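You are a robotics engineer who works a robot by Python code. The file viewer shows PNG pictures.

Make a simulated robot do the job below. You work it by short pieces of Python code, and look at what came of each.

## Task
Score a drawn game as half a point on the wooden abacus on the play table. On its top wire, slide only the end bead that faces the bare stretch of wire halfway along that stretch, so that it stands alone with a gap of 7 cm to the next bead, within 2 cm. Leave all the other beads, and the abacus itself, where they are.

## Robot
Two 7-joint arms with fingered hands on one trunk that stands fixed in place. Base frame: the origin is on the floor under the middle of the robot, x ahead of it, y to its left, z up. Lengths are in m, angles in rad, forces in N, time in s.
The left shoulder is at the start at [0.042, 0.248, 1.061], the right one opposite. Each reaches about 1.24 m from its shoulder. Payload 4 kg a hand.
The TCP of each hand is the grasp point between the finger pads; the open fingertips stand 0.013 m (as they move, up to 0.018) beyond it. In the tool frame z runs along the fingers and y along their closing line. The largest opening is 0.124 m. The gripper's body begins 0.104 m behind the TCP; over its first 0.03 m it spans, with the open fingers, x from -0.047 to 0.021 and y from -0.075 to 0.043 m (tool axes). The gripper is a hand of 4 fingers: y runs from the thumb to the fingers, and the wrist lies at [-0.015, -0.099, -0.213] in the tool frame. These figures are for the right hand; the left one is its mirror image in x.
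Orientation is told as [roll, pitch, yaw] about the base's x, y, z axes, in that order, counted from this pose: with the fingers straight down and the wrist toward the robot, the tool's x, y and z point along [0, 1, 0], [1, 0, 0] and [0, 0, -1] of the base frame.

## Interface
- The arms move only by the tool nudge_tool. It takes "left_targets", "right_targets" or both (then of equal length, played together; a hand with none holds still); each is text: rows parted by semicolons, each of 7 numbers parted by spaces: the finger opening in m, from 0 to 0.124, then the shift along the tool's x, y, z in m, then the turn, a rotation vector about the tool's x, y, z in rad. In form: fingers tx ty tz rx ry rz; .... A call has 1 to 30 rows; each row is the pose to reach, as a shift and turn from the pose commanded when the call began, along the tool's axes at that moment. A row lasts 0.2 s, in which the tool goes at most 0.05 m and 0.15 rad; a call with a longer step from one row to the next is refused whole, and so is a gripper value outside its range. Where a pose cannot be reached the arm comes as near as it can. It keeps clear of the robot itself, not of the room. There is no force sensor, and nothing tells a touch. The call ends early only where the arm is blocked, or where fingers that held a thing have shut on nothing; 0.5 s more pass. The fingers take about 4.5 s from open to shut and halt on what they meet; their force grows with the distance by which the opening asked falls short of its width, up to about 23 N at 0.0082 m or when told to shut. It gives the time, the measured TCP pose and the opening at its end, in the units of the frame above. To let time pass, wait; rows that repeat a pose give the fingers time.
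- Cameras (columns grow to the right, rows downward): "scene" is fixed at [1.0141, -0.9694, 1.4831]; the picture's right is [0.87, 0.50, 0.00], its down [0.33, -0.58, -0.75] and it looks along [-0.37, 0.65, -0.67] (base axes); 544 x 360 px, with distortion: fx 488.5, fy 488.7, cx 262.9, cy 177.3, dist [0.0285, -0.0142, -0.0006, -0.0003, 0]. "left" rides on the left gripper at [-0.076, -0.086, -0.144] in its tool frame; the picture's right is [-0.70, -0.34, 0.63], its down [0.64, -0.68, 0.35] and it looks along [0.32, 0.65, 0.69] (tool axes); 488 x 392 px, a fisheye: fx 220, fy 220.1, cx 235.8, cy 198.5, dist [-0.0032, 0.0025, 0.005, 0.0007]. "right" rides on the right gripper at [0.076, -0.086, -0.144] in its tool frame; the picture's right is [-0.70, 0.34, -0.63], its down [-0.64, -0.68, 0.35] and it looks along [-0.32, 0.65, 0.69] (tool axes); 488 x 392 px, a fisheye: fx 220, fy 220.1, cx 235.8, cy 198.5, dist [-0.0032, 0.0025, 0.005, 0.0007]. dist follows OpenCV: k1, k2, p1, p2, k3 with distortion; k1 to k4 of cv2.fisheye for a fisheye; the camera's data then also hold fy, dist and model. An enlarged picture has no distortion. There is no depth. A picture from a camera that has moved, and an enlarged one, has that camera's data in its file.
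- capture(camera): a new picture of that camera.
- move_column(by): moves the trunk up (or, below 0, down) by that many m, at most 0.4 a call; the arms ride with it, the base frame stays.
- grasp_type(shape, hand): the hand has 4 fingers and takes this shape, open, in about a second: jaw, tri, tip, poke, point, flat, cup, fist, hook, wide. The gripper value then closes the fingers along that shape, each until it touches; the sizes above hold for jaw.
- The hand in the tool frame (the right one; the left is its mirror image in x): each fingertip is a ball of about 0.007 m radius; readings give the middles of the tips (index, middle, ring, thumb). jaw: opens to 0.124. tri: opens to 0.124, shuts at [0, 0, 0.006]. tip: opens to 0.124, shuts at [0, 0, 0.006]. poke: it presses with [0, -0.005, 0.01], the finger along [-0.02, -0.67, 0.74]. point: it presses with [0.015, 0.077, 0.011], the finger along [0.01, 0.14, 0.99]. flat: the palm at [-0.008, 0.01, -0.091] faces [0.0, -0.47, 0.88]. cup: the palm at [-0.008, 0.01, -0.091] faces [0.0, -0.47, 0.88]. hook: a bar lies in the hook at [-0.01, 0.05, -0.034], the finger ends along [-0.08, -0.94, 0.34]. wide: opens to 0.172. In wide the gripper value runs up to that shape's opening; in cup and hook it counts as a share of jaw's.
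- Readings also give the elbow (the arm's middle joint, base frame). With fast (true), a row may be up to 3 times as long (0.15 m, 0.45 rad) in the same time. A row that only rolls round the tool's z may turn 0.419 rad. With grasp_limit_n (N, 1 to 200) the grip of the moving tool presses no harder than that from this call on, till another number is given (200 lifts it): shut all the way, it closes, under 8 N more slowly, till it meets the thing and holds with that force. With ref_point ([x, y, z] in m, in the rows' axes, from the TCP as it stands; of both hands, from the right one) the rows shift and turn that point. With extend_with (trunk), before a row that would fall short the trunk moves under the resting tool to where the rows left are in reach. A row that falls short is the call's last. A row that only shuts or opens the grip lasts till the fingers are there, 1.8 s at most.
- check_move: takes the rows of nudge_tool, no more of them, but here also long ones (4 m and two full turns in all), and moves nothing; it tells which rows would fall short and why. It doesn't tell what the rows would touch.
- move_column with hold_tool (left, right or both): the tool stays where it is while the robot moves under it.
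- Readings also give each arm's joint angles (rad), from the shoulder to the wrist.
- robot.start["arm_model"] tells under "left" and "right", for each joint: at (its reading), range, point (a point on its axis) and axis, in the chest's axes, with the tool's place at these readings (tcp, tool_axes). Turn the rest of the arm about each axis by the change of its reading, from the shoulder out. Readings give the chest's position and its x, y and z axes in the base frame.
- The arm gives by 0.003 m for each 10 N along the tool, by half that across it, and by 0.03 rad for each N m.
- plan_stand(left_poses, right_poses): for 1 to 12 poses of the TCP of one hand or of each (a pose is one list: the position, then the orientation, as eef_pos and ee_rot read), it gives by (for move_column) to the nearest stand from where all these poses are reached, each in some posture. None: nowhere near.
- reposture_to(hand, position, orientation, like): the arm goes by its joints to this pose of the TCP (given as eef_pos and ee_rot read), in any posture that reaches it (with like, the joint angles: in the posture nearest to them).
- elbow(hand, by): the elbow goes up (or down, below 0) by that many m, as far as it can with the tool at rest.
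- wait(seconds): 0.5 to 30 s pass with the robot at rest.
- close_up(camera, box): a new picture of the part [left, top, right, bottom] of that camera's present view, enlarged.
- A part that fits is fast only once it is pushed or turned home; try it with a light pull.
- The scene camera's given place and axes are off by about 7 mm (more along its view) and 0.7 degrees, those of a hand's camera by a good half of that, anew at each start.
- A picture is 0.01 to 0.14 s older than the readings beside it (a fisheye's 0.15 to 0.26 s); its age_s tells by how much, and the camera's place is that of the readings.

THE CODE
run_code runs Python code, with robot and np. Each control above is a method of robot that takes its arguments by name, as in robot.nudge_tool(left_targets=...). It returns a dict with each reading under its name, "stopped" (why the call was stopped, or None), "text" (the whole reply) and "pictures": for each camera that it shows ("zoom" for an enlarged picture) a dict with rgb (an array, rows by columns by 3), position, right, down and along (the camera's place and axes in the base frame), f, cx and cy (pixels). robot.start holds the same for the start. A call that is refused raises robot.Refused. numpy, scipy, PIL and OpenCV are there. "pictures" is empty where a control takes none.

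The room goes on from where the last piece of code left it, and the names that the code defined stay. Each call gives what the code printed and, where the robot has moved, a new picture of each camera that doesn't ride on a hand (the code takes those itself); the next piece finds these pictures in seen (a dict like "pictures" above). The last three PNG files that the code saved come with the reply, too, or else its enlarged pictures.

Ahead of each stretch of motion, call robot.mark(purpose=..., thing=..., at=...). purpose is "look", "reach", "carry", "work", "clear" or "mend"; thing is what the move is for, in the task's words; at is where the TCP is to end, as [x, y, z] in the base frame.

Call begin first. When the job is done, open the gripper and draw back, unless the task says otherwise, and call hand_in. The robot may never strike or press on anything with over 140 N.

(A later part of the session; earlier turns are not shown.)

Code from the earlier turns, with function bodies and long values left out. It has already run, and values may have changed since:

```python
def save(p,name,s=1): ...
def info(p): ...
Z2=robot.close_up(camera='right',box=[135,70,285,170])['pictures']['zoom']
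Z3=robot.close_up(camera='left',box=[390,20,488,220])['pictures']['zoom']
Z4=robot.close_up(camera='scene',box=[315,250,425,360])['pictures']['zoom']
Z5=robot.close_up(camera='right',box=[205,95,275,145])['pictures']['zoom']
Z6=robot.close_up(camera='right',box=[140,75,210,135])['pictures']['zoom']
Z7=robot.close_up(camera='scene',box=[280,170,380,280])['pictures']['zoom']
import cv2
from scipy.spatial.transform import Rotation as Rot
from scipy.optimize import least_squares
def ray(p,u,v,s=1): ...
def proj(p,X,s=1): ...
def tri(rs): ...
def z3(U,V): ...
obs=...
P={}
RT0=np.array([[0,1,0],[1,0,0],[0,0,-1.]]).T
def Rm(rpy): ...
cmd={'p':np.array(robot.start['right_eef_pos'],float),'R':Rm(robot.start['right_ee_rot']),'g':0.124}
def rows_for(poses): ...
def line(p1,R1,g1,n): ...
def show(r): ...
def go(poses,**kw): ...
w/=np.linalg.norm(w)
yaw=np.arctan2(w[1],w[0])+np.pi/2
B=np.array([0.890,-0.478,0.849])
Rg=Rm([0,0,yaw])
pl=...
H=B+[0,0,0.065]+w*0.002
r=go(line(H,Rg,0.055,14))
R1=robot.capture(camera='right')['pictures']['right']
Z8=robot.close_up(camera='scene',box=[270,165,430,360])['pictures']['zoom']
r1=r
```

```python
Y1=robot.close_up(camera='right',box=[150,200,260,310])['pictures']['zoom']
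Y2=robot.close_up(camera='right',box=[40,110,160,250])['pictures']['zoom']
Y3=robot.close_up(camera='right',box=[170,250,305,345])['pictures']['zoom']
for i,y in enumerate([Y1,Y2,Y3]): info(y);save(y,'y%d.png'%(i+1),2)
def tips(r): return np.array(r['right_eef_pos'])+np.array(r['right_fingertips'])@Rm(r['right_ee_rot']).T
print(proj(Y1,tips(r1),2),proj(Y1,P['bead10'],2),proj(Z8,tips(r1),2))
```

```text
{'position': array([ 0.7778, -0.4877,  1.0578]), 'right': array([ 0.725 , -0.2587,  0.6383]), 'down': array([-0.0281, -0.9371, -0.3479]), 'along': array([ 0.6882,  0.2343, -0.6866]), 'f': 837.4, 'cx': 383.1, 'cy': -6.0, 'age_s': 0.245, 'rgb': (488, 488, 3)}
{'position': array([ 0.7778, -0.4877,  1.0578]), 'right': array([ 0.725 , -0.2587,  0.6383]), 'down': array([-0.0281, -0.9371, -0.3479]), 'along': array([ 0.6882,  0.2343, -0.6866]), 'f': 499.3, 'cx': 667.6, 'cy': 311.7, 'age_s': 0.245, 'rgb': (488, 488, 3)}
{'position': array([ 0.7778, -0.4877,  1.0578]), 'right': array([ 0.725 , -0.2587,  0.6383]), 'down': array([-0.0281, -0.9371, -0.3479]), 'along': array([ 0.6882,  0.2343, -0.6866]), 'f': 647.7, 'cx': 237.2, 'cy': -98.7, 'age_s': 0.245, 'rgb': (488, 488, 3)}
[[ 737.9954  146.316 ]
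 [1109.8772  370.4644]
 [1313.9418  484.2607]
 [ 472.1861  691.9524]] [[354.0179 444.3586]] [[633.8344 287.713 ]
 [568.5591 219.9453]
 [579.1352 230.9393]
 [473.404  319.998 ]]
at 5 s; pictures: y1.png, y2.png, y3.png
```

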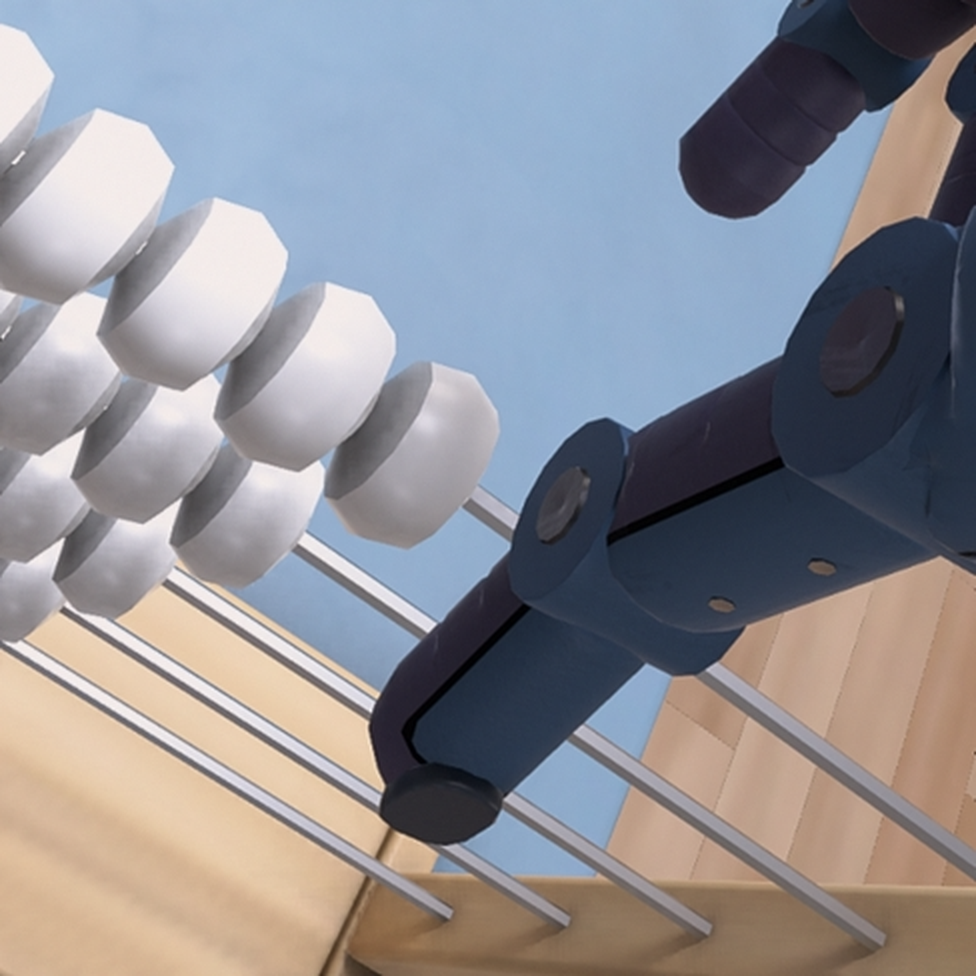

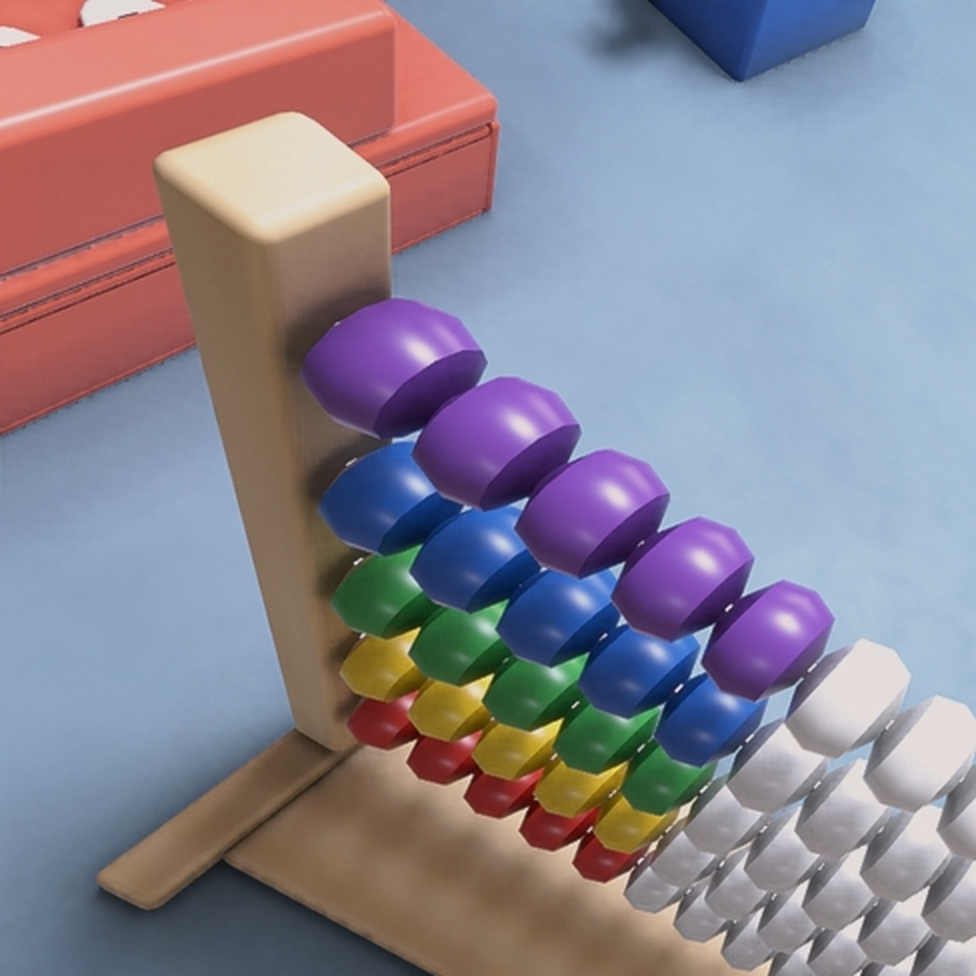

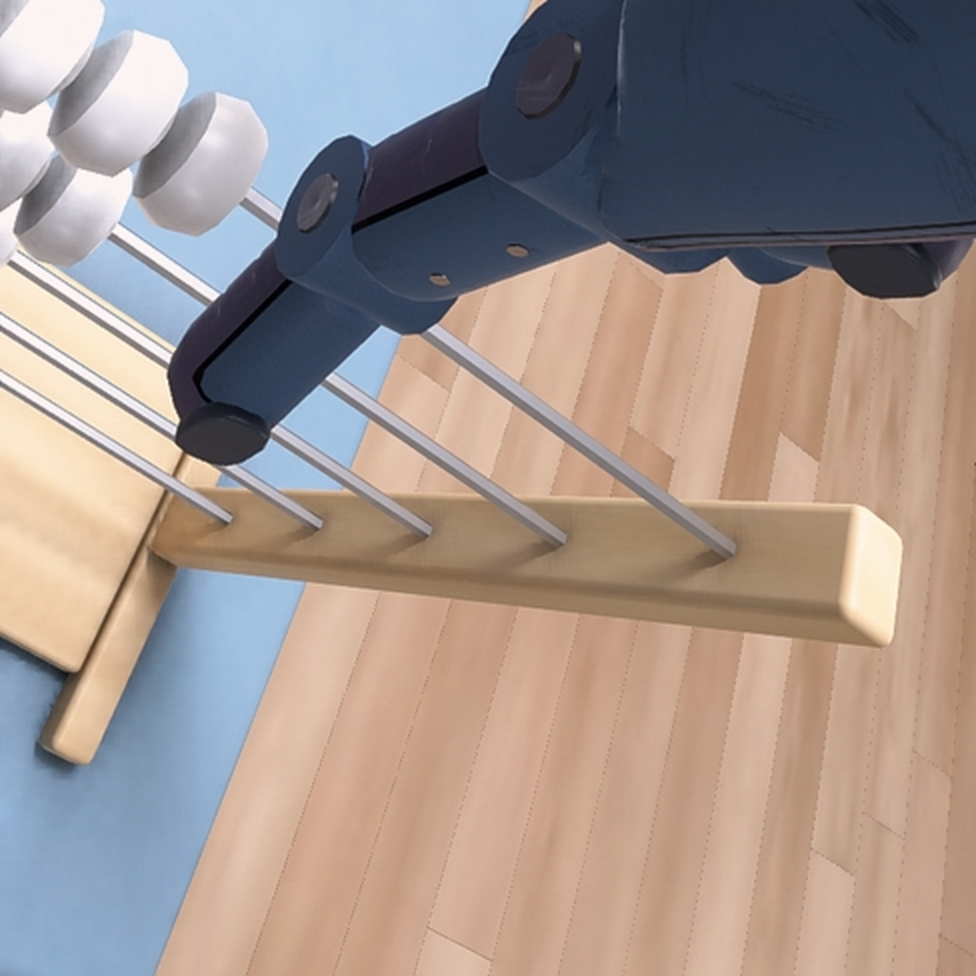

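```python
# observations: (camera, pose id, picture, U, V, scale, feature, sigma px)
O=[]
def add(cam,pid,p,s,lst,sig=2.):
    for f,U,V in lst: O.append((cam,pid,p,U,V,s,f,sig))
add('s','s',Z4,2,[(('far',),695,624),(('b',0,10),393,125),(('b',1,10),369,249),(('b',2,10),346,364),(('b',3,10),325,469),(('b',4,10),305,567)])
add('s','s',Z7,2,[(('near',),420,68),(('b',0,1),434,187),(('b',0,5),524,374),(('b',0,10),654,644)])
add('r','r0',Z5,2,[(('far',),842,559),(('b',0,10),210,467),(('b',0,9),131,442),(('b',1,10),56,627),(('e',0),724,631),(('e',1),567,757),(('e',2),428,870)])
add('r','r0',Z6,2,[(('near',),272,322),(('b',0,1),319,492),(('b',0,2),424,523),(('b',0,3),523,554),(('b',0,4),616,583),(('b',0,5),704,611),(('b',1,2),316,706),(('b',2,2),224,862)])
add('r','r0',Z2,2,[(('b',2,10),456,658),(('b',3,10),408,711),(('b',4,10),362,758),(('e',4),567,784)],1.5)
add('l','l0',Z3,4,[(('far',),375+1400,180),(('e',0),346+1400,281),(('e',1),302+1400,398),(('e',4),215+1400,623)],4)
add('r','r1',Y1,2,[(('b',0,10),412,455),(('b',0,9),305,376),(('b',0,8),192,293),(('b',1,10),247,513)],2.5)
add('r','r1',Y2,2,[(('near',),273,174),(('b',0,1),394,367),(('b',0,2),496,442),(('b',0,3),592,513),(('b',0,4),682,579),(('b',0,5),767,640),(('b',0,6),848,698)],2.5)
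add('r','r1',Y3,2,[(('far',),873,576),(('e',0),731,552),(('e',1),562,542),(('e',2),429,532),(('e',3),320,526),(('e',4),229,520)])
add('r','r1',Y1,2,[(('X',tips(r1)[0]),737,162)],10)
add('r','r1',Y1,2,[(('X',tips(r1)[3]),445,735)],18)
add('s','s',Z8,2,[(('X',tips(r1)[0]),606,276),(('X',tips(r1)[3]),445,308)],4)
def feat(a,f):
    b=a[:3];w=np.array([np.cos(a[3]),np.sin(a[3]),0]);z=np.array([0,0,1.])
    if f[0]=='b': return b-w*a[4]*(10-f[2])-z*a[5]*f[1]
    if f[0]=='e': return b+w*a[6]-z*a[5]*f[1]
    if f[0]=='far': return b+w*a[7]+z*a[9]
    if f[0]=='near': return b-w*a[8]+z*a[9]
    return f[1]
def corr(p,e):
    C=np.stack([p['right'],p['down'],p['along']],1)
    q=dict(p);q['position']=p['position']+C@e[:3]
    C2=C@Rot.from_rotvec(e[3:]).as_matrix();q['right'],q['down'],q['along']=C2.T
    return q
def solve(O):
    pids=sorted({o[1] for o in O});cams=['s','r','l']
    def un(x):
        return x[:10],{c:x[10+6*i:16+6*i] for i,c in enumerate(cams)},{c:x[28+6*i:34+6*i] for i,c in enumerate(pids)}
    def res(x):
        a,ce,pe=un(x);out=[]
        for cam,pid,p,U,V,s,f,sig in O:
            out+=list((proj(corr(p,ce[cam]+pe[pid]),feat(a,f),s)[0]-[U,V])/sig)
        for c in cams:
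            k=1 if c=='s' else .55
            out+=list(ce[c]/(k*np.array([.005,.005,.008,.009,.009,.009])))
        for c in pids: out+=list(pe[c]/np.array([.0005]*3+[.0015]*3))
        return np.array(out)
    x0=np.r_[B,-.785,.0183,.0515,.15,.16,.183,.03,np.zeros(18+6*len(pids))]
    s=least_squares(res,x0,x_scale=.01)
    cov=np.linalg.inv(s.jac.T@s.jac)
    a,ce,pe=un(s.x);print('a',a,'\nsd',np.sqrt(np.diag(cov))[:10],'\n',ce,'\n',pe,'cost',s.cost,len(O))
    for o,e in zip(O,s.fun[:2*len(O)].reshape(-1,2)):
        if np.abs(e).max()>1.3 or o[6][0]=='X': print(o[1],o[6],e*o[7])
    return a,ce,pe
a,ce,pe=solve(O)
_=solve([o for o in O if not(o[6][0]=='X')])
```

```text
a [ 0.9001 -0.4785  0.8485 -0.7911  0.0185  0.052   0.1473  0.1548  0.1848
  0.0298] 
sd [0.0009 0.0008 0.0013 0.0026 0.0001 0.0002 0.0006 0.0006 0.0006 0.0003] 
 {'s': array([ 0.0051,  0.0015, -0.0054, -0.0049,  0.0058, -0.0063]), 'r': array([ 0.0001, -0.0023,  0.0031, -0.0001,  0.0042,  0.001 ]), 'l': array([ 0.001 ,  0.    , -0.0049,  0.0025,  0.0022,  0.0016])} 
 {'l0': array([ 0.    ,  0.    , -0.0001,  0.0002,  0.0002,  0.0001]), 'r0': array([ 0.0001, -0.    ,  0.    ,  0.    ,  0.0012, -0.0003]), 'r1': array([-0.0001, -0.    ,  0.    , -0.    , -0.0008,  0.0003]), 's': array([ 0.0001,  0.    , -0.    , -0.0001,  0.0002, -0.0002])} cost 15.69448902655562 54
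r1 ('b', 1, 10) [ 0.7293 -5.7804]
r1 ('X', array([ 0.9161, -0.4568,  0.9077])) [-5.1554  5.6753]
r1 ('X', array([ 0.8651, -0.5058,  0.9075])) [16.1855 -3.678 ]
s ('X', array([ 0.9161, -0.4568,  0.9077])) [-0.3957 -0.6   ]
s ('X', array([ 0.8651, -0.5058,  0.9075])) [ 1.2971 -1.6143]
a [ 0.9    -0.4786  0.8478 -0.7913  0.0185  0.052   0.1474  0.1548  0.1849
  0.0298] 
sd [0.0019 0.002  0.0028 0.0032 0.0001 0.0003 0.0008 0.0008 0.0009 0.0003] 
 {'s': array([ 0.0048,  0.0021, -0.0053, -0.0048,  0.0059, -0.0063]), 'r': array([-0.0004, -0.002 ,  0.0033, -0.0003,  0.0044,  0.0011]), 'l': array([ 0.0011,  0.0002, -0.0048,  0.0023,  0.0022,  0.002 ])} 
 {'l0': array([ 0.    ,  0.    , -0.0001,  0.0002,  0.0002,  0.0002]), 'r0': array([ 0.0001, -0.    , -0.    , -0.    ,  0.0012, -0.0003]), 'r1': array([-0.0001, -0.    ,  0.0001,  0.    , -0.0007,  0.0004]), 's': array([ 0.    ,  0.    , -0.    , -0.0001,  0.0002, -0.0002])} cost 14.763623406330824 50
r1 ('b', 1, 10) [ 0.7126 -5.767 ]
at 5 s; pictures: none, as the robot has not moved
```

```python
B=a[:3].copy();w=np.array([np.cos(a[3]),np.sin(a[3]),0]);n=np.array([-w[1],w[0],0])
off=np.array(r1['right_eef_pos'])-cmd['p'];print(off)
G=B+w*0.001+n*0.0008+[0,0,0.003]
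robot.mark(purpose='reach',thing='end bead on the top wire of the abacus',at=G.tolist())
r2=go(line(G-off*.7,Rg,0.044,6))
Y4=robot.close_up(camera='right',box=[160,200,270,310])['pictures']['zoom']
Z9=robot.close_up(camera='scene',box=[305,220,405,320])['pictures']['zoom']
Y5=robot.close_up(camera='right',box=[40,110,340,370])['pictures']['zoom']
save(Y4,'y4.png',2);save(Z9,'z9.png',2);save(Y5,'y5.png',2)
T=tips(r2)-B;print('tips rel bead (w,n,z)',np.c_[T@w,T@n,T[:,2]])
print(proj(corr(Y4,ce['r']),np.r_[[B],tips(r2)[[0,3]]],2),proj(corr(Z9,ce['s']),np.r_[[B],tips(r2)[[0,3]]],2))
```

```text
[ 0.0002 -0.0013 -0.001 ]
stopped None
time_s 6.8
right_eef_pos [0.9018, -0.48, 0.8522]
right_ee_rot [-0.005, -0.004, 0.78]
right_gripper_width 0.0462
right_shape tip
right_fingertips [[0.0002, 0.026, 0.0039], [-0.0086, -0.0076, -0.0583], [-0.0241, -0.0099, -0.0691], [0.0002, -0.032, 0.0069]]
right_joint angles [-0.983, 2.293, 0.785, 1.223, 2.512, -0.768, -0.864]
right_elbow [0.3819, -0.6208, 1.191]
chest position [0.0002, 0.0037, 1.0668]
tips rel bead (w,n,z) [[ 0.002   0.0262 -0.0001]
 [ 0.0105 -0.0077  0.062 ]
 [ 0.026  -0.01    0.0729]
 [ 0.0021 -0.0318 -0.0033]]
[[531.903  394.0422]
 [632.6393 213.4433]
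 [395.6684 697.1371]] [[486.8837 351.8961]
 [598.3749 336.0297]
 [355.6213 396.9589]]
at 7 s; pictures: scene, y4.png, z9.png, y5.png
```

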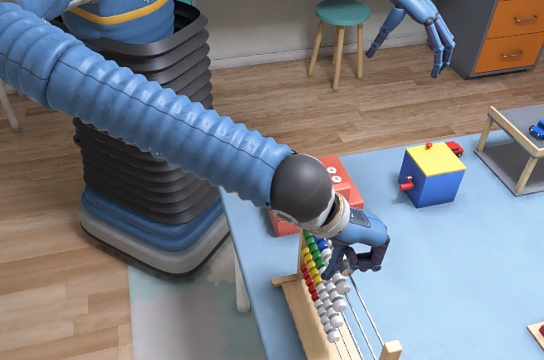

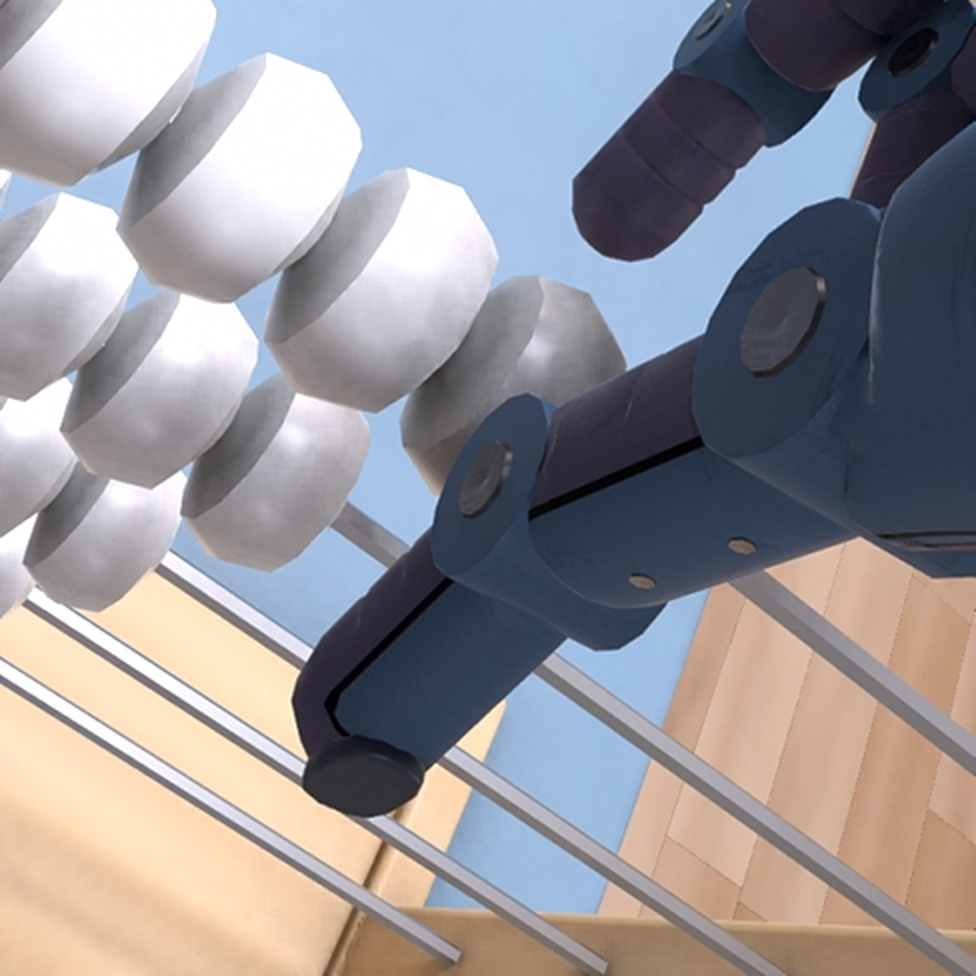

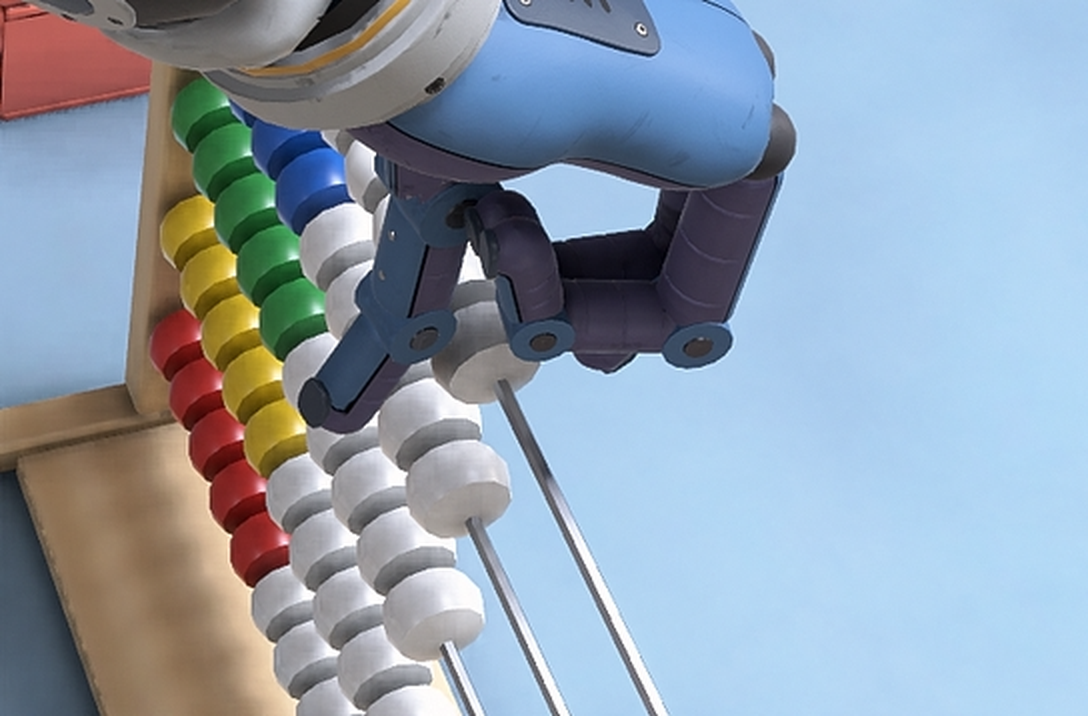

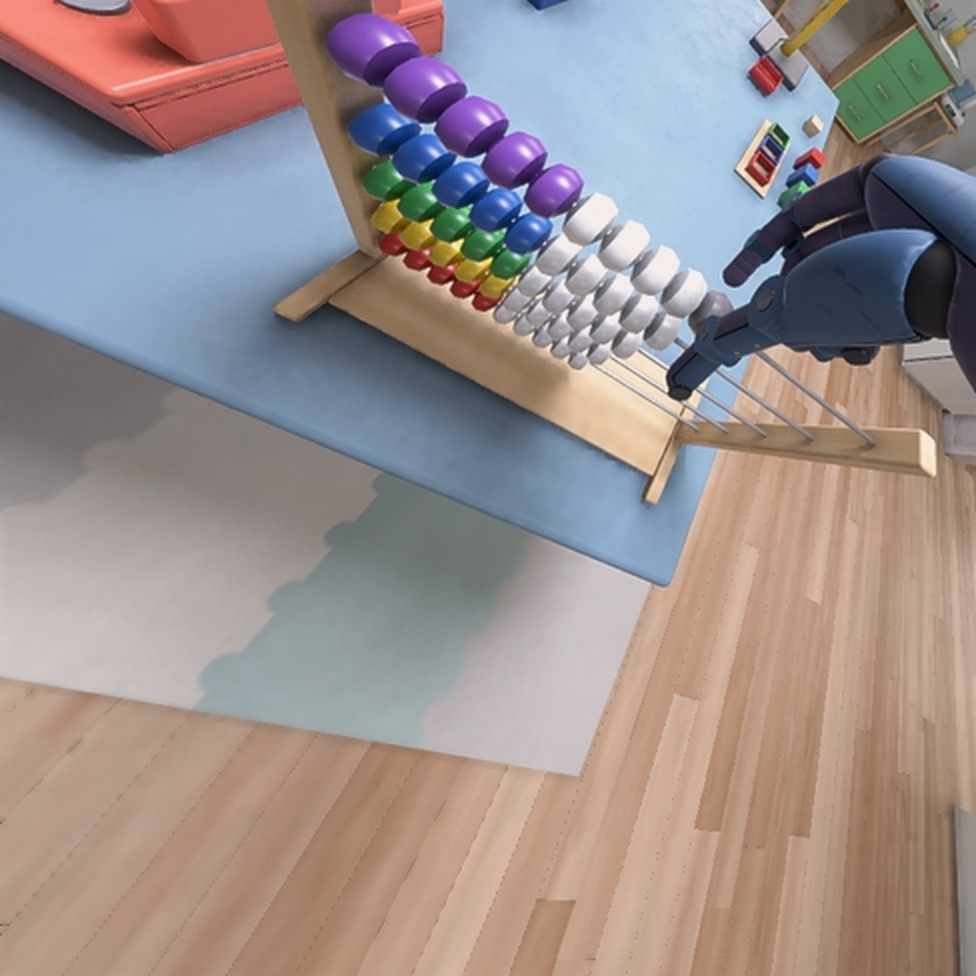

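```python
add('r','r2',Y4,2,[(('b',0,9),381,290),(('b',0,8),240,177),(('b',1,10),276,473),(('b',1,9),160,388),(('e',4),457,957),(('e',3),603,968)],3)
add('r','r2',Y5,2,[(('b',0,1),373,49),(('b',0,2),425,89),(('b',0,3),472,125),(('b',0,4),515,159),(('b',0,5),554,190),(('e',0),873,445),(('e',1),812,439),(('far',),928,453)],1.5)
a,ce,pe=solve(O)
B=a[:3].copy();w=np.array([np.cos(a[3]),np.sin(a[3]),0]);n=np.array([-w[1],w[0],0])
def rel(X): X=np.atleast_2d(X)-B; return np.c_[X@w,X@n,X[:,2]]
def onw(p,U,V,s,w0):
    o,d=ray(p,U,V,s);t=(w0-(o-B)@w)/(d@w);return rel(o+t*d)[0]
w0=rel(r2['right_eef_pos'])[0,0];print('tcp',rel(r2['right_eef_pos']),'\n',rel(tips(r2)))
cY=corr(Y4,ce['r']+pe['r2']);cZ=corr(Z9,ce['s']+pe['s'])
for hw in (.008,.009,.010): print('hub',onw(cY,486,480,2,w0-hw),onw(cZ,425,336,2,w0+hw))
print('index',onw(cY,632,205,2,w0),'thumb',onw(cY,365,720,2,w0),onw(cZ,345,403,2,w0))
print('index hub',onw(cY,712,18,2,w0-.009))
print('index before',onw(corr(Y1,ce['r']+pe['r1']),737,162,2,rel(r1['right_eef_pos'])[0,0])-rel(r1['right_eef_pos']))
c=robot.capture(camera='right');print(c['text'])
```

```text
a [ 0.9001 -0.4787  0.8483 -0.7903  0.0185  0.052   0.1473  0.1547  0.1849
  0.0299] 
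sd [0.0009 0.0008 0.0013 0.0025 0.0001 0.0002 0.0006 0.0006 0.0005 0.0003] 
 {'s': array([ 0.0052,  0.0013, -0.0057, -0.0053,  0.0054, -0.0067]), 'r': array([ 0.001 , -0.0021,  0.0029,  0.0002,  0.0034, -0.    ]), 'l': array([ 0.0009,  0.0001, -0.0049,  0.0025,  0.0021,  0.0017])} 
 {'l0': array([ 0.    ,  0.    , -0.0001,  0.0002,  0.0002,  0.0002]), 'r0': array([-0.    ,  0.    , -0.    , -0.0001,  0.001 , -0.0005]), 'r1': array([-0.0006, -0.    ,  0.0001,  0.0002, -0.0016,  0.0007]), 'r2': array([ 0.0007, -0.0001, -0.0001, -0.    ,  0.0009, -0.0002]), 's': array([ 0.0001,  0.    , -0.    , -0.0001,  0.0002, -0.0002])} cost 22.891890426727212 68
r1 ('b', 1, 10) [ 0.7288 -5.9292]
r1 ('X', array([ 0.9161, -0.4568,  0.9077])) [-5.2891  4.5298]
r1 ('X', array([ 0.8651, -0.5058,  0.9075])) [14.9364 -5.7681]
s ('X', array([ 0.9161, -0.4568,  0.9077])) [-0.157  -0.8874]
s ('X', array([ 0.8651, -0.5058,  0.9075])) [ 1.5639 -1.9873]
r2 ('e', 0) [ 2.6304 -0.6394]
tcp [[0.0021 0.0003 0.0039]] 
 [[ 0.002   0.0263  0.0001]
 [ 0.0104 -0.0076  0.0622]
 [ 0.0259 -0.0099  0.0731]
 [ 0.002  -0.0317 -0.0031]]
hub [-0.0059 -0.0164  0.0138] [ 0.0101 -0.0217  0.0254]
hub [-0.0069 -0.0173  0.0158] [ 0.0111 -0.0222  0.0268]
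hub [-0.0079 -0.0183  0.0178] [ 0.0121 -0.0228  0.0283]
index [0.0021 0.0269 0.0019] thumb [ 0.0021 -0.034  -0.0039] [ 0.0021 -0.034  -0.0049]
index hub [-0.0069  0.0417  0.0182]
index before [[ 0.      0.0343 -0.004 ]]
taken
at 7 s; pictures: none, as the robot has not moved
```

```python
robot.mark(purpose='reach',thing='end bead on the top wire of the abacus',at=list(r2['right_eef_pos']))
r3=go([(0.0,cmd['p'].copy(),Rg)],grasp_limit_n=4)
Y6=robot.close_up(camera='right',box=[160,200,270,310])['pictures']['zoom']
Z10=robot.close_up(camera='scene',box=[305,220,405,320])['pictures']['zoom']
Y7=robot.close_up(camera='right',box=[40,110,340,370])['pictures']['zoom']
save(Y6,'y6.png',2);save(Z10,'z10.png',2);save(Y7,'y7.png',2)
print(rel(tips(r3)))
```

```text
stopped None
time_s 9.1
right_eef_pos [0.9021, -0.48, 0.8525]
right_ee_rot [-0.005, -0.004, 0.78]
right_gripper_width 0.0234
right_shape tip
right_fingertips [[0.0004, 0.0185, 0.0053], [-0.008, -0.0046, -0.0608], [-0.0243, -0.0088, -0.0745], [0.0008, -0.02, 0.0067]]
right_joint angles [-0.983, 2.293, 0.785, 1.222, 2.512, -0.768, -0.864]
right_elbow [0.3819, -0.6208, 1.191]
chest position [0.0002, 0.0038, 1.0668]
[[ 0.002   0.019  -0.001 ]
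 [ 0.01   -0.0044  0.065 ]
 [ 0.0263 -0.0086  0.0788]
 [ 0.0016 -0.0195 -0.0026]]
at 9 s; pictures: scene, y6.png, z10.png, y7.png
```

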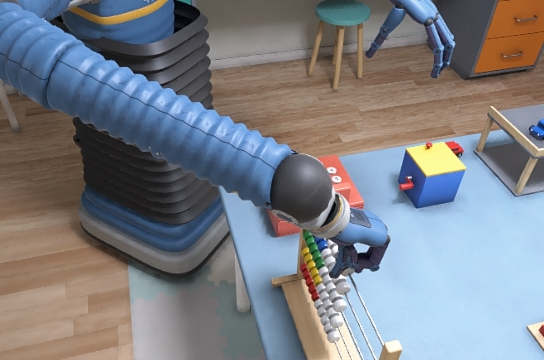

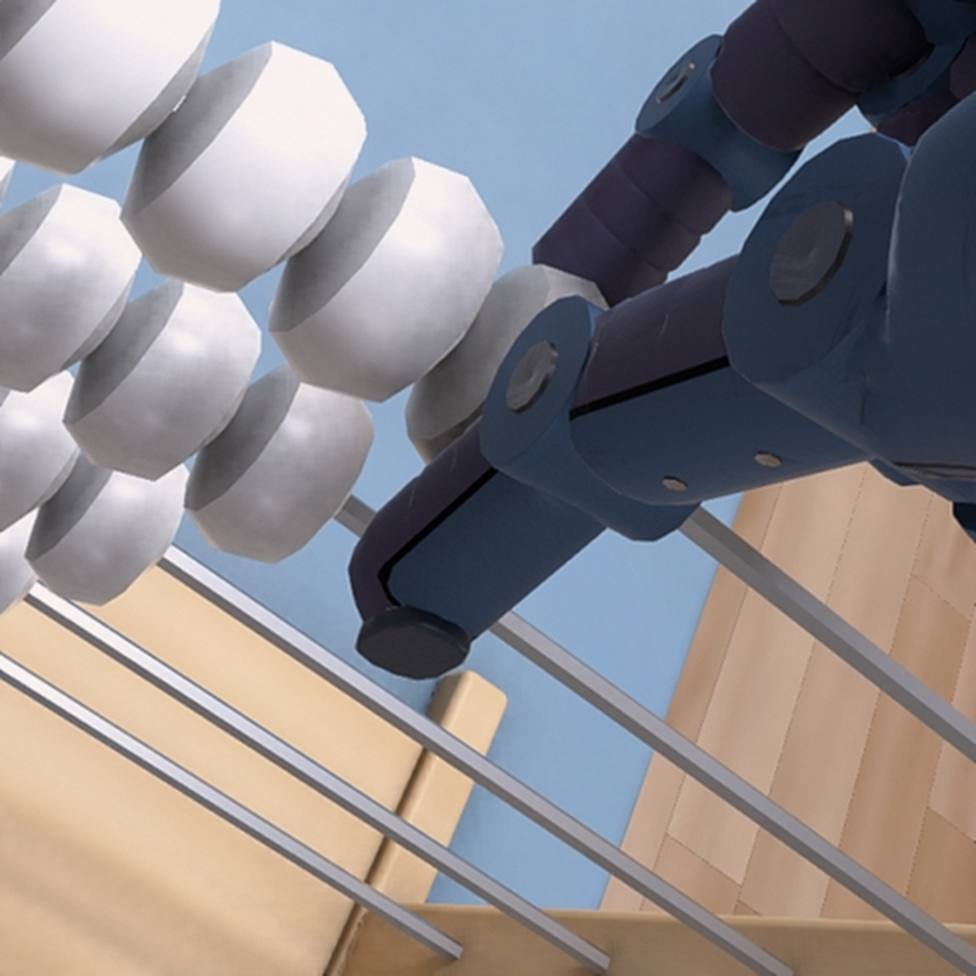

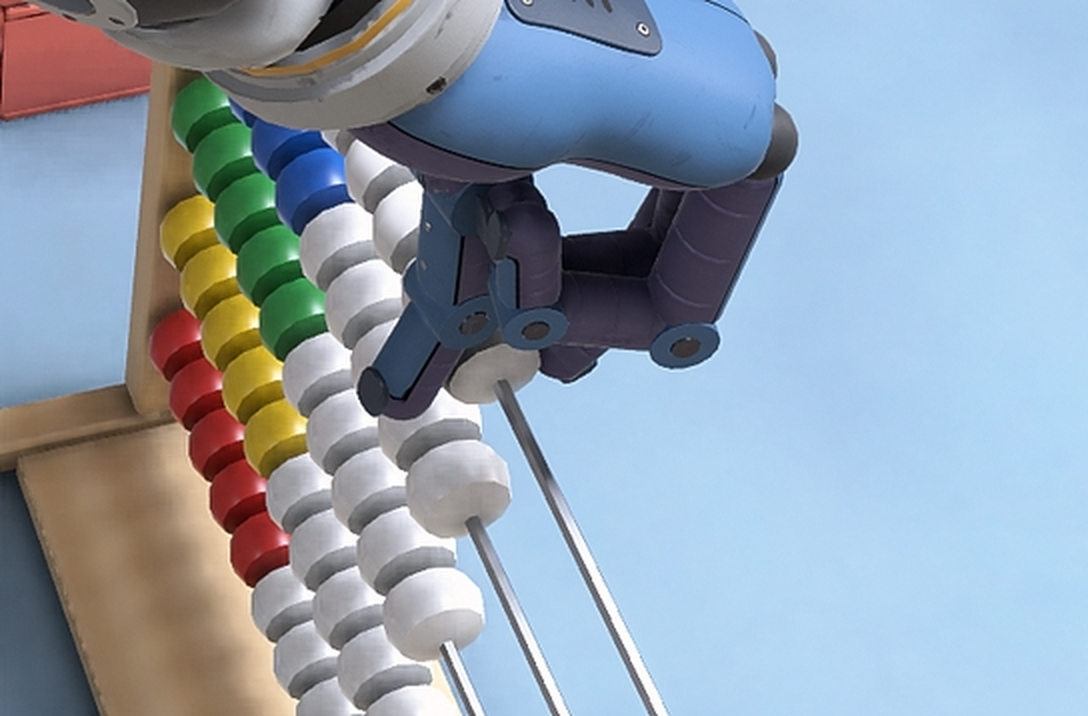

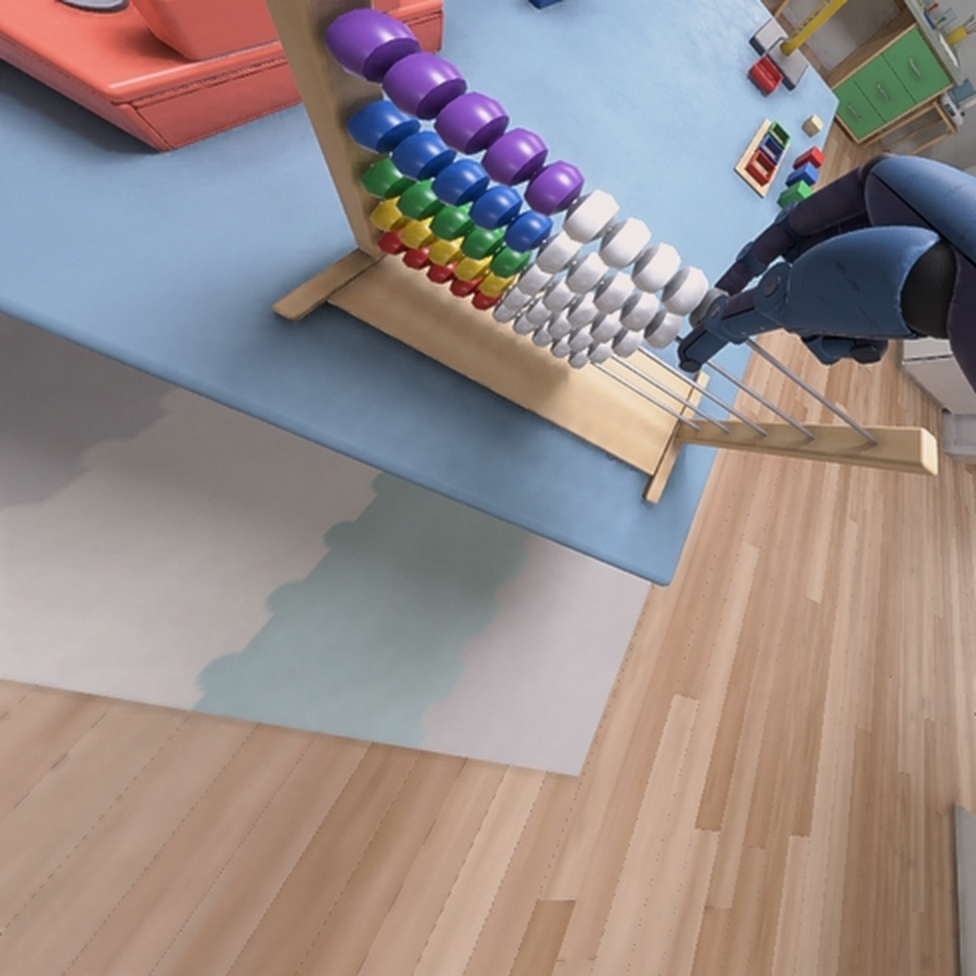

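```python
robot.mark(purpose='work',thing='end bead on the top wire of the abacus',at=(np.array(r3['right_eef_pos'])+w*.07).tolist())
r4=go(line(cmd['p']+w*0.07,Rg,0.0,9))
Y8=robot.close_up(camera='right',box=[90,150,330,350])['pictures']['zoom']
Z11=robot.close_up(camera='scene',box=[270,165,430,360])['pictures']['zoom']
R4=robot.capture(camera='right')['pictures']['right']
save(Y8,'y8.png',2);save(Z11,'z11.png',2);save(R4,'r4.png',2)
print(rel(tips(r4)))
```

```text
stopped None
time_s 11.2
right_eef_pos [0.9522, -0.5278, 0.853]
right_ee_rot [-0.003, -0.004, 0.78]
right_gripper_width 0.023
right_shape tip
right_fingertips [[0.0004, 0.0185, 0.0053], [-0.0084, -0.0056, -0.0627], [-0.0242, -0.0083, -0.0768], [0.0008, -0.02, 0.0067]]
right_joint angles [-1.11, 2.361, 0.883, 0.937, 2.588, -0.913, -1.004]
right_elbow [0.4198, -0.5938, 1.1558]
chest position [0.0003, 0.0038, 1.0668]
[[ 0.0712  0.021  -0.0005]
 [ 0.0798 -0.0034  0.0674]
 [ 0.0955 -0.0062  0.0815]
 [ 0.0708 -0.0175 -0.0021]]
at 11 s; pictures: scene, y8.png, z11.png, r4.png
```

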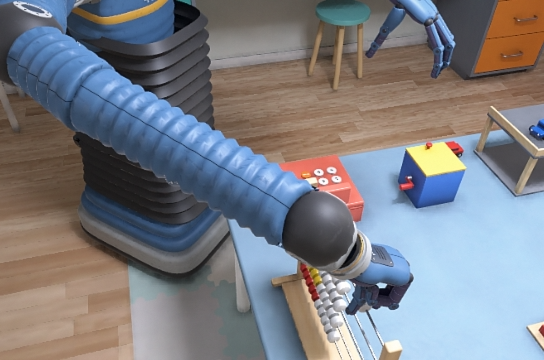

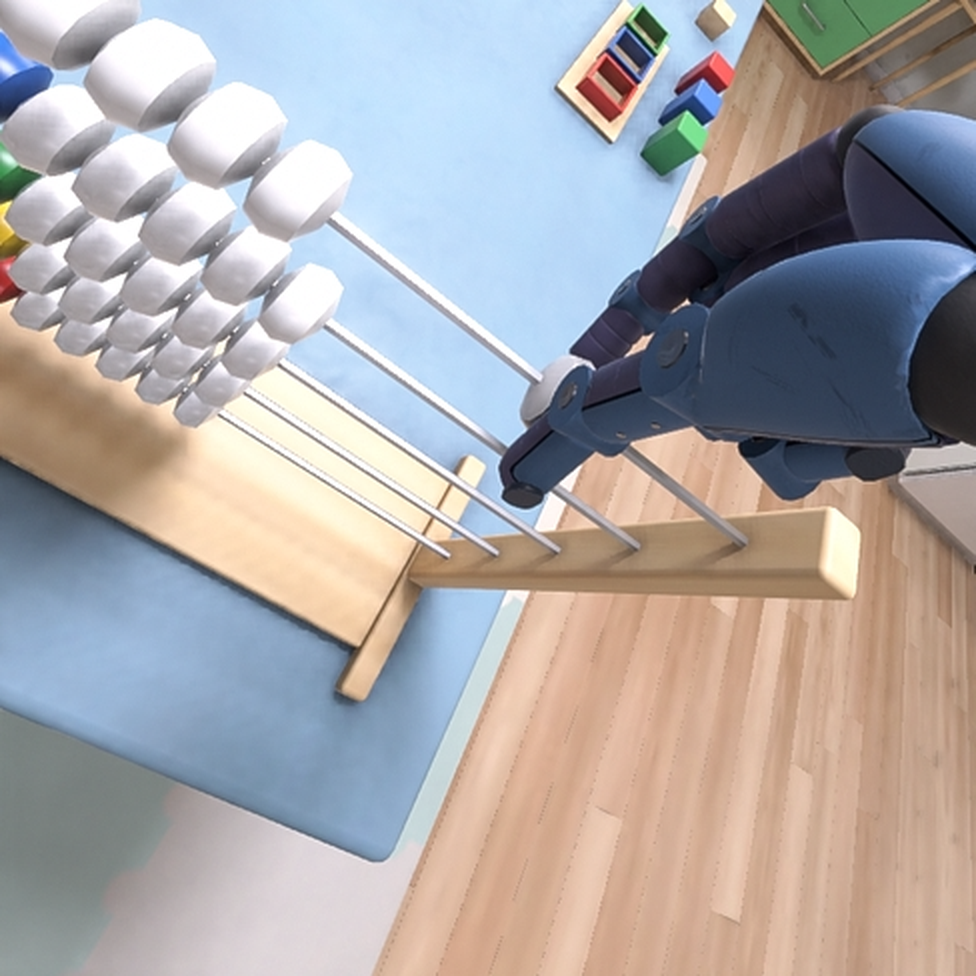

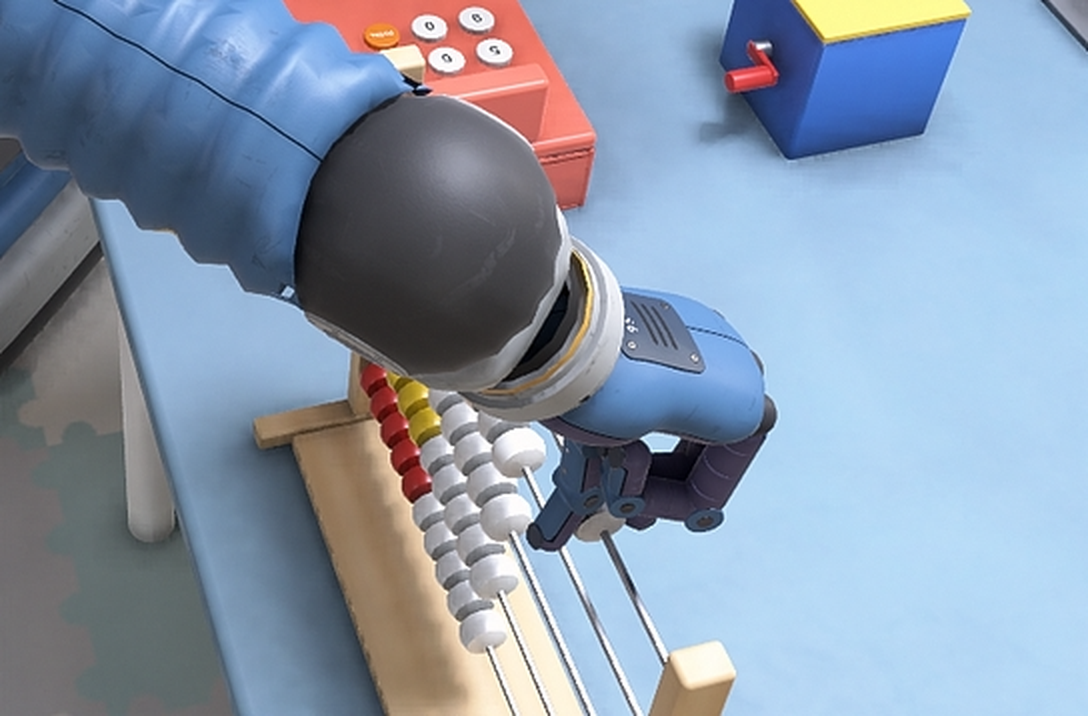

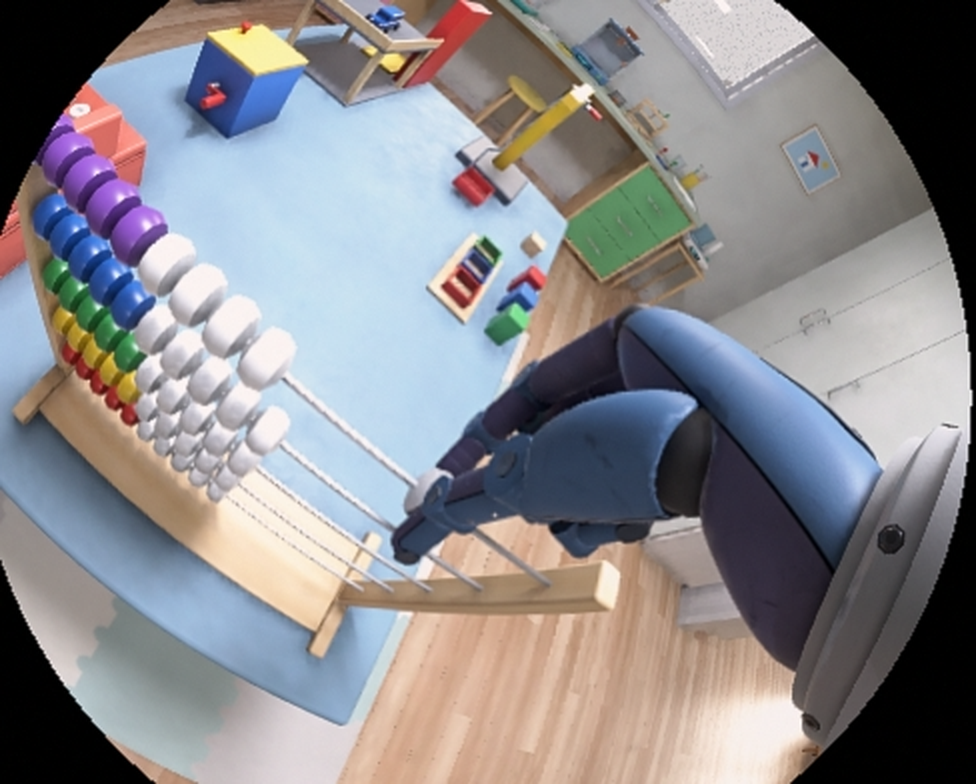

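```python
p0=cmd['p'].copy();E=p0+np.array([-0.14,-0.01,0.16])
robot.mark(purpose='clear',thing='end bead on the top wire of the abacus',at=E.tolist())
pl=[(0.06,p0,Rg)]
N=10
for i in range(1,N+1):
    s=.5-.5*np.cos(np.pi*i/N)
    c1=p0+[0,0,.09];c2=p0+[0,0,.14]
    pl.append((0.06+0.05*i/N,(1-s)**3*p0+3*(1-s)**2*s*c1+3*(1-s)*s*s*c2+s**3*E,Rg))
r5=go(pl[:1],grasp_limit_n=200)
if r5['right_gripper_width']>0.052:
    r6=go(pl[1:])
Y9=robot.close_up(camera='right',box=[110,150,310,350])['pictures']['zoom']
Z12=robot.close_up(camera='scene',box=[315,250,425,360])['pictures']['zoom']
Z13=robot.close_up(camera='scene',box=[270,165,430,360])['pictures']['zoom']
save(Y9,'y9.png',2);save(Z12,'z12.png',2);save(Z13,'z13.png',2)
```

```text
stopped None
time_s 12.8
right_eef_pos [0.9535, -0.5279, 0.8529]
right_ee_rot [-0.005, -0.004, 0.78]
right_gripper_width 0.0598
right_shape tip
right_fingertips [[0.0003, 0.0376, 0.0033], [-0.0093, -0.0081, -0.0586], [-0.0238, -0.0093, -0.0674], [-0.0005, -0.0387, 0.0049]]
right_joint angles [-1.112, 2.363, 0.883, 0.934, 2.588, -0.913, -1.004]
right_elbow [0.4204, -0.5909, 1.1559]
chest position [0.0003, 0.0038, 1.0668]
stopped None
time_s 15.7
right_eef_pos [0.8106, -0.5384, 1.0105]
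right_ee_rot [-0.002, 0.001, 0.787]
right_gripper_width 0.1098
right_shape tip
right_fingertips [[-0.0001, 0.0602, 0.0049], [-0.0085, -0.0083, -0.0568], [-0.0238, -0.0093, -0.0674], [-0.0003, -0.0628, 0.0047]]
right_joint angles [-0.654, 2.133, 0.717, 1.372, 2.407, -0.979, -0.759]
right_elbow [0.2772, -0.6777, 1.2473]
chest position [0.0002, 0.0043, 1.0674]
at 16 s; pictures: scene, y9.png, z12.png, z13.png
```

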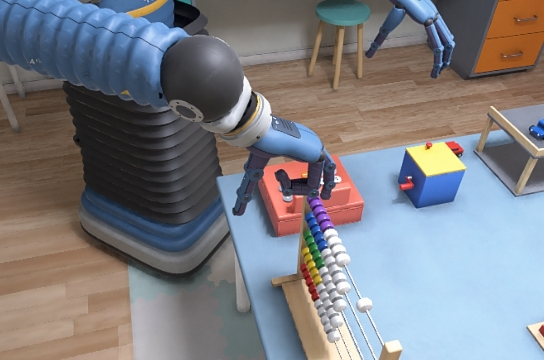

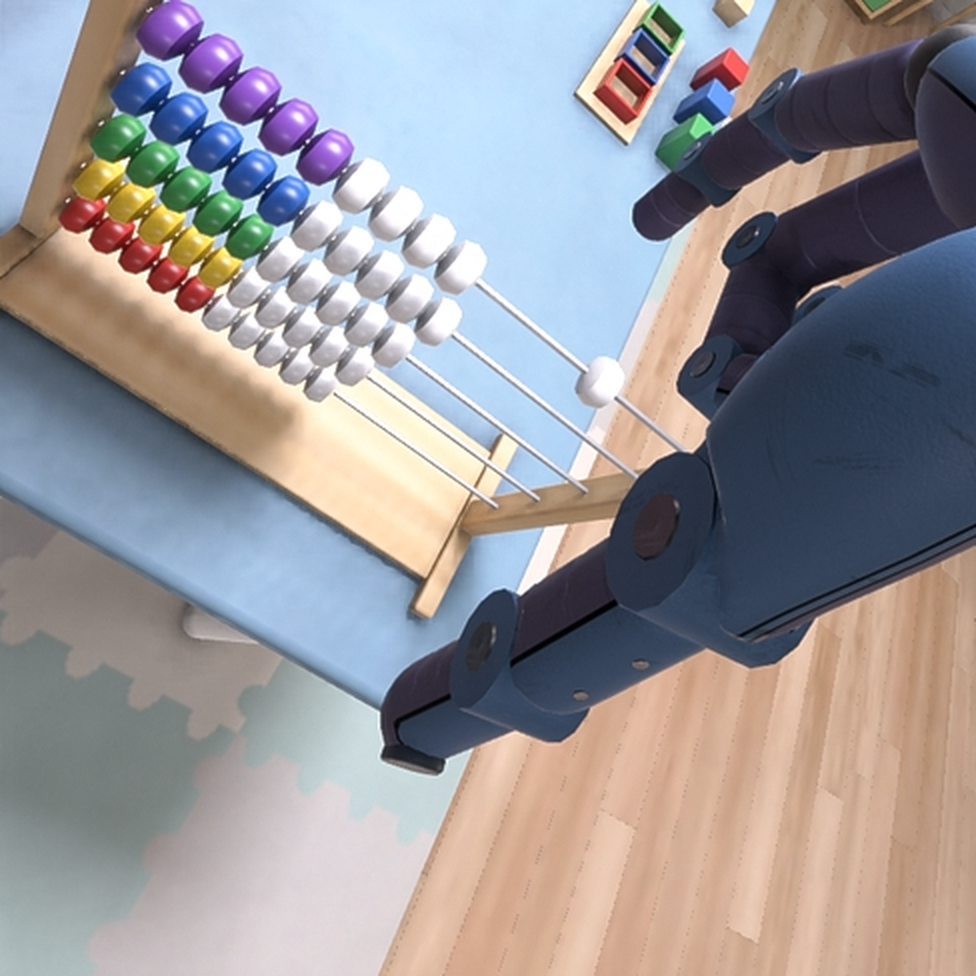

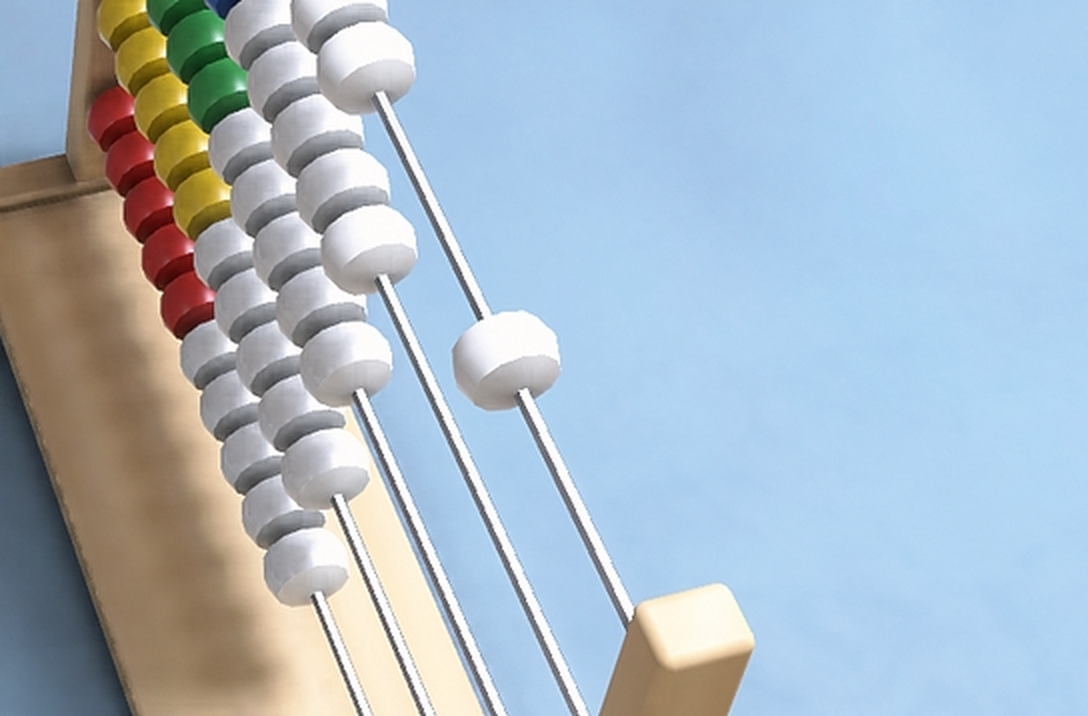

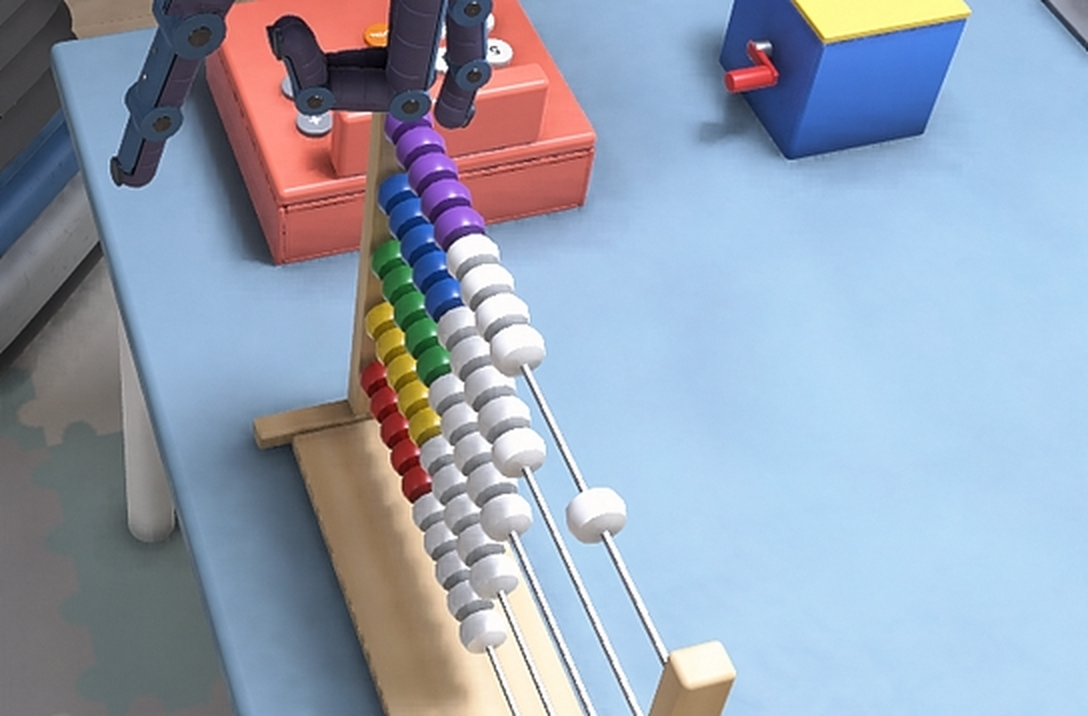

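```python
def along(p,U,V,s=2):
    o,d=ray(p,U,V,s);return np.linalg.lstsq(np.c_[w,-d],o-B,rcond=None)[0][0]
for p,b9,b10 in [(corr(Z12,ce['s']),(366,67),(506,360)),(corr(Y9,ce['r']),(461,267),(600,382))]:
    s9,s10=along(p,*b9),along(p,*b10);print('bead9',s9,'bead10',s10,'gap',s10-s9-0.018,'to post',a[6]-s10-.009)
```

```text
bead9 -0.018782252286016345 bead10 0.0691241920196449 gap 0.06990644430566124 to post 0.06918847403967833
bead9 -0.019045700368564487 bead10 0.06903670898649777 gap 0.07008240935506226 to post 0.06927595707282545
at 16 s; pictures: none, as the robot has not moved
```

Request:
hand_in()

```text
Handed in.
```

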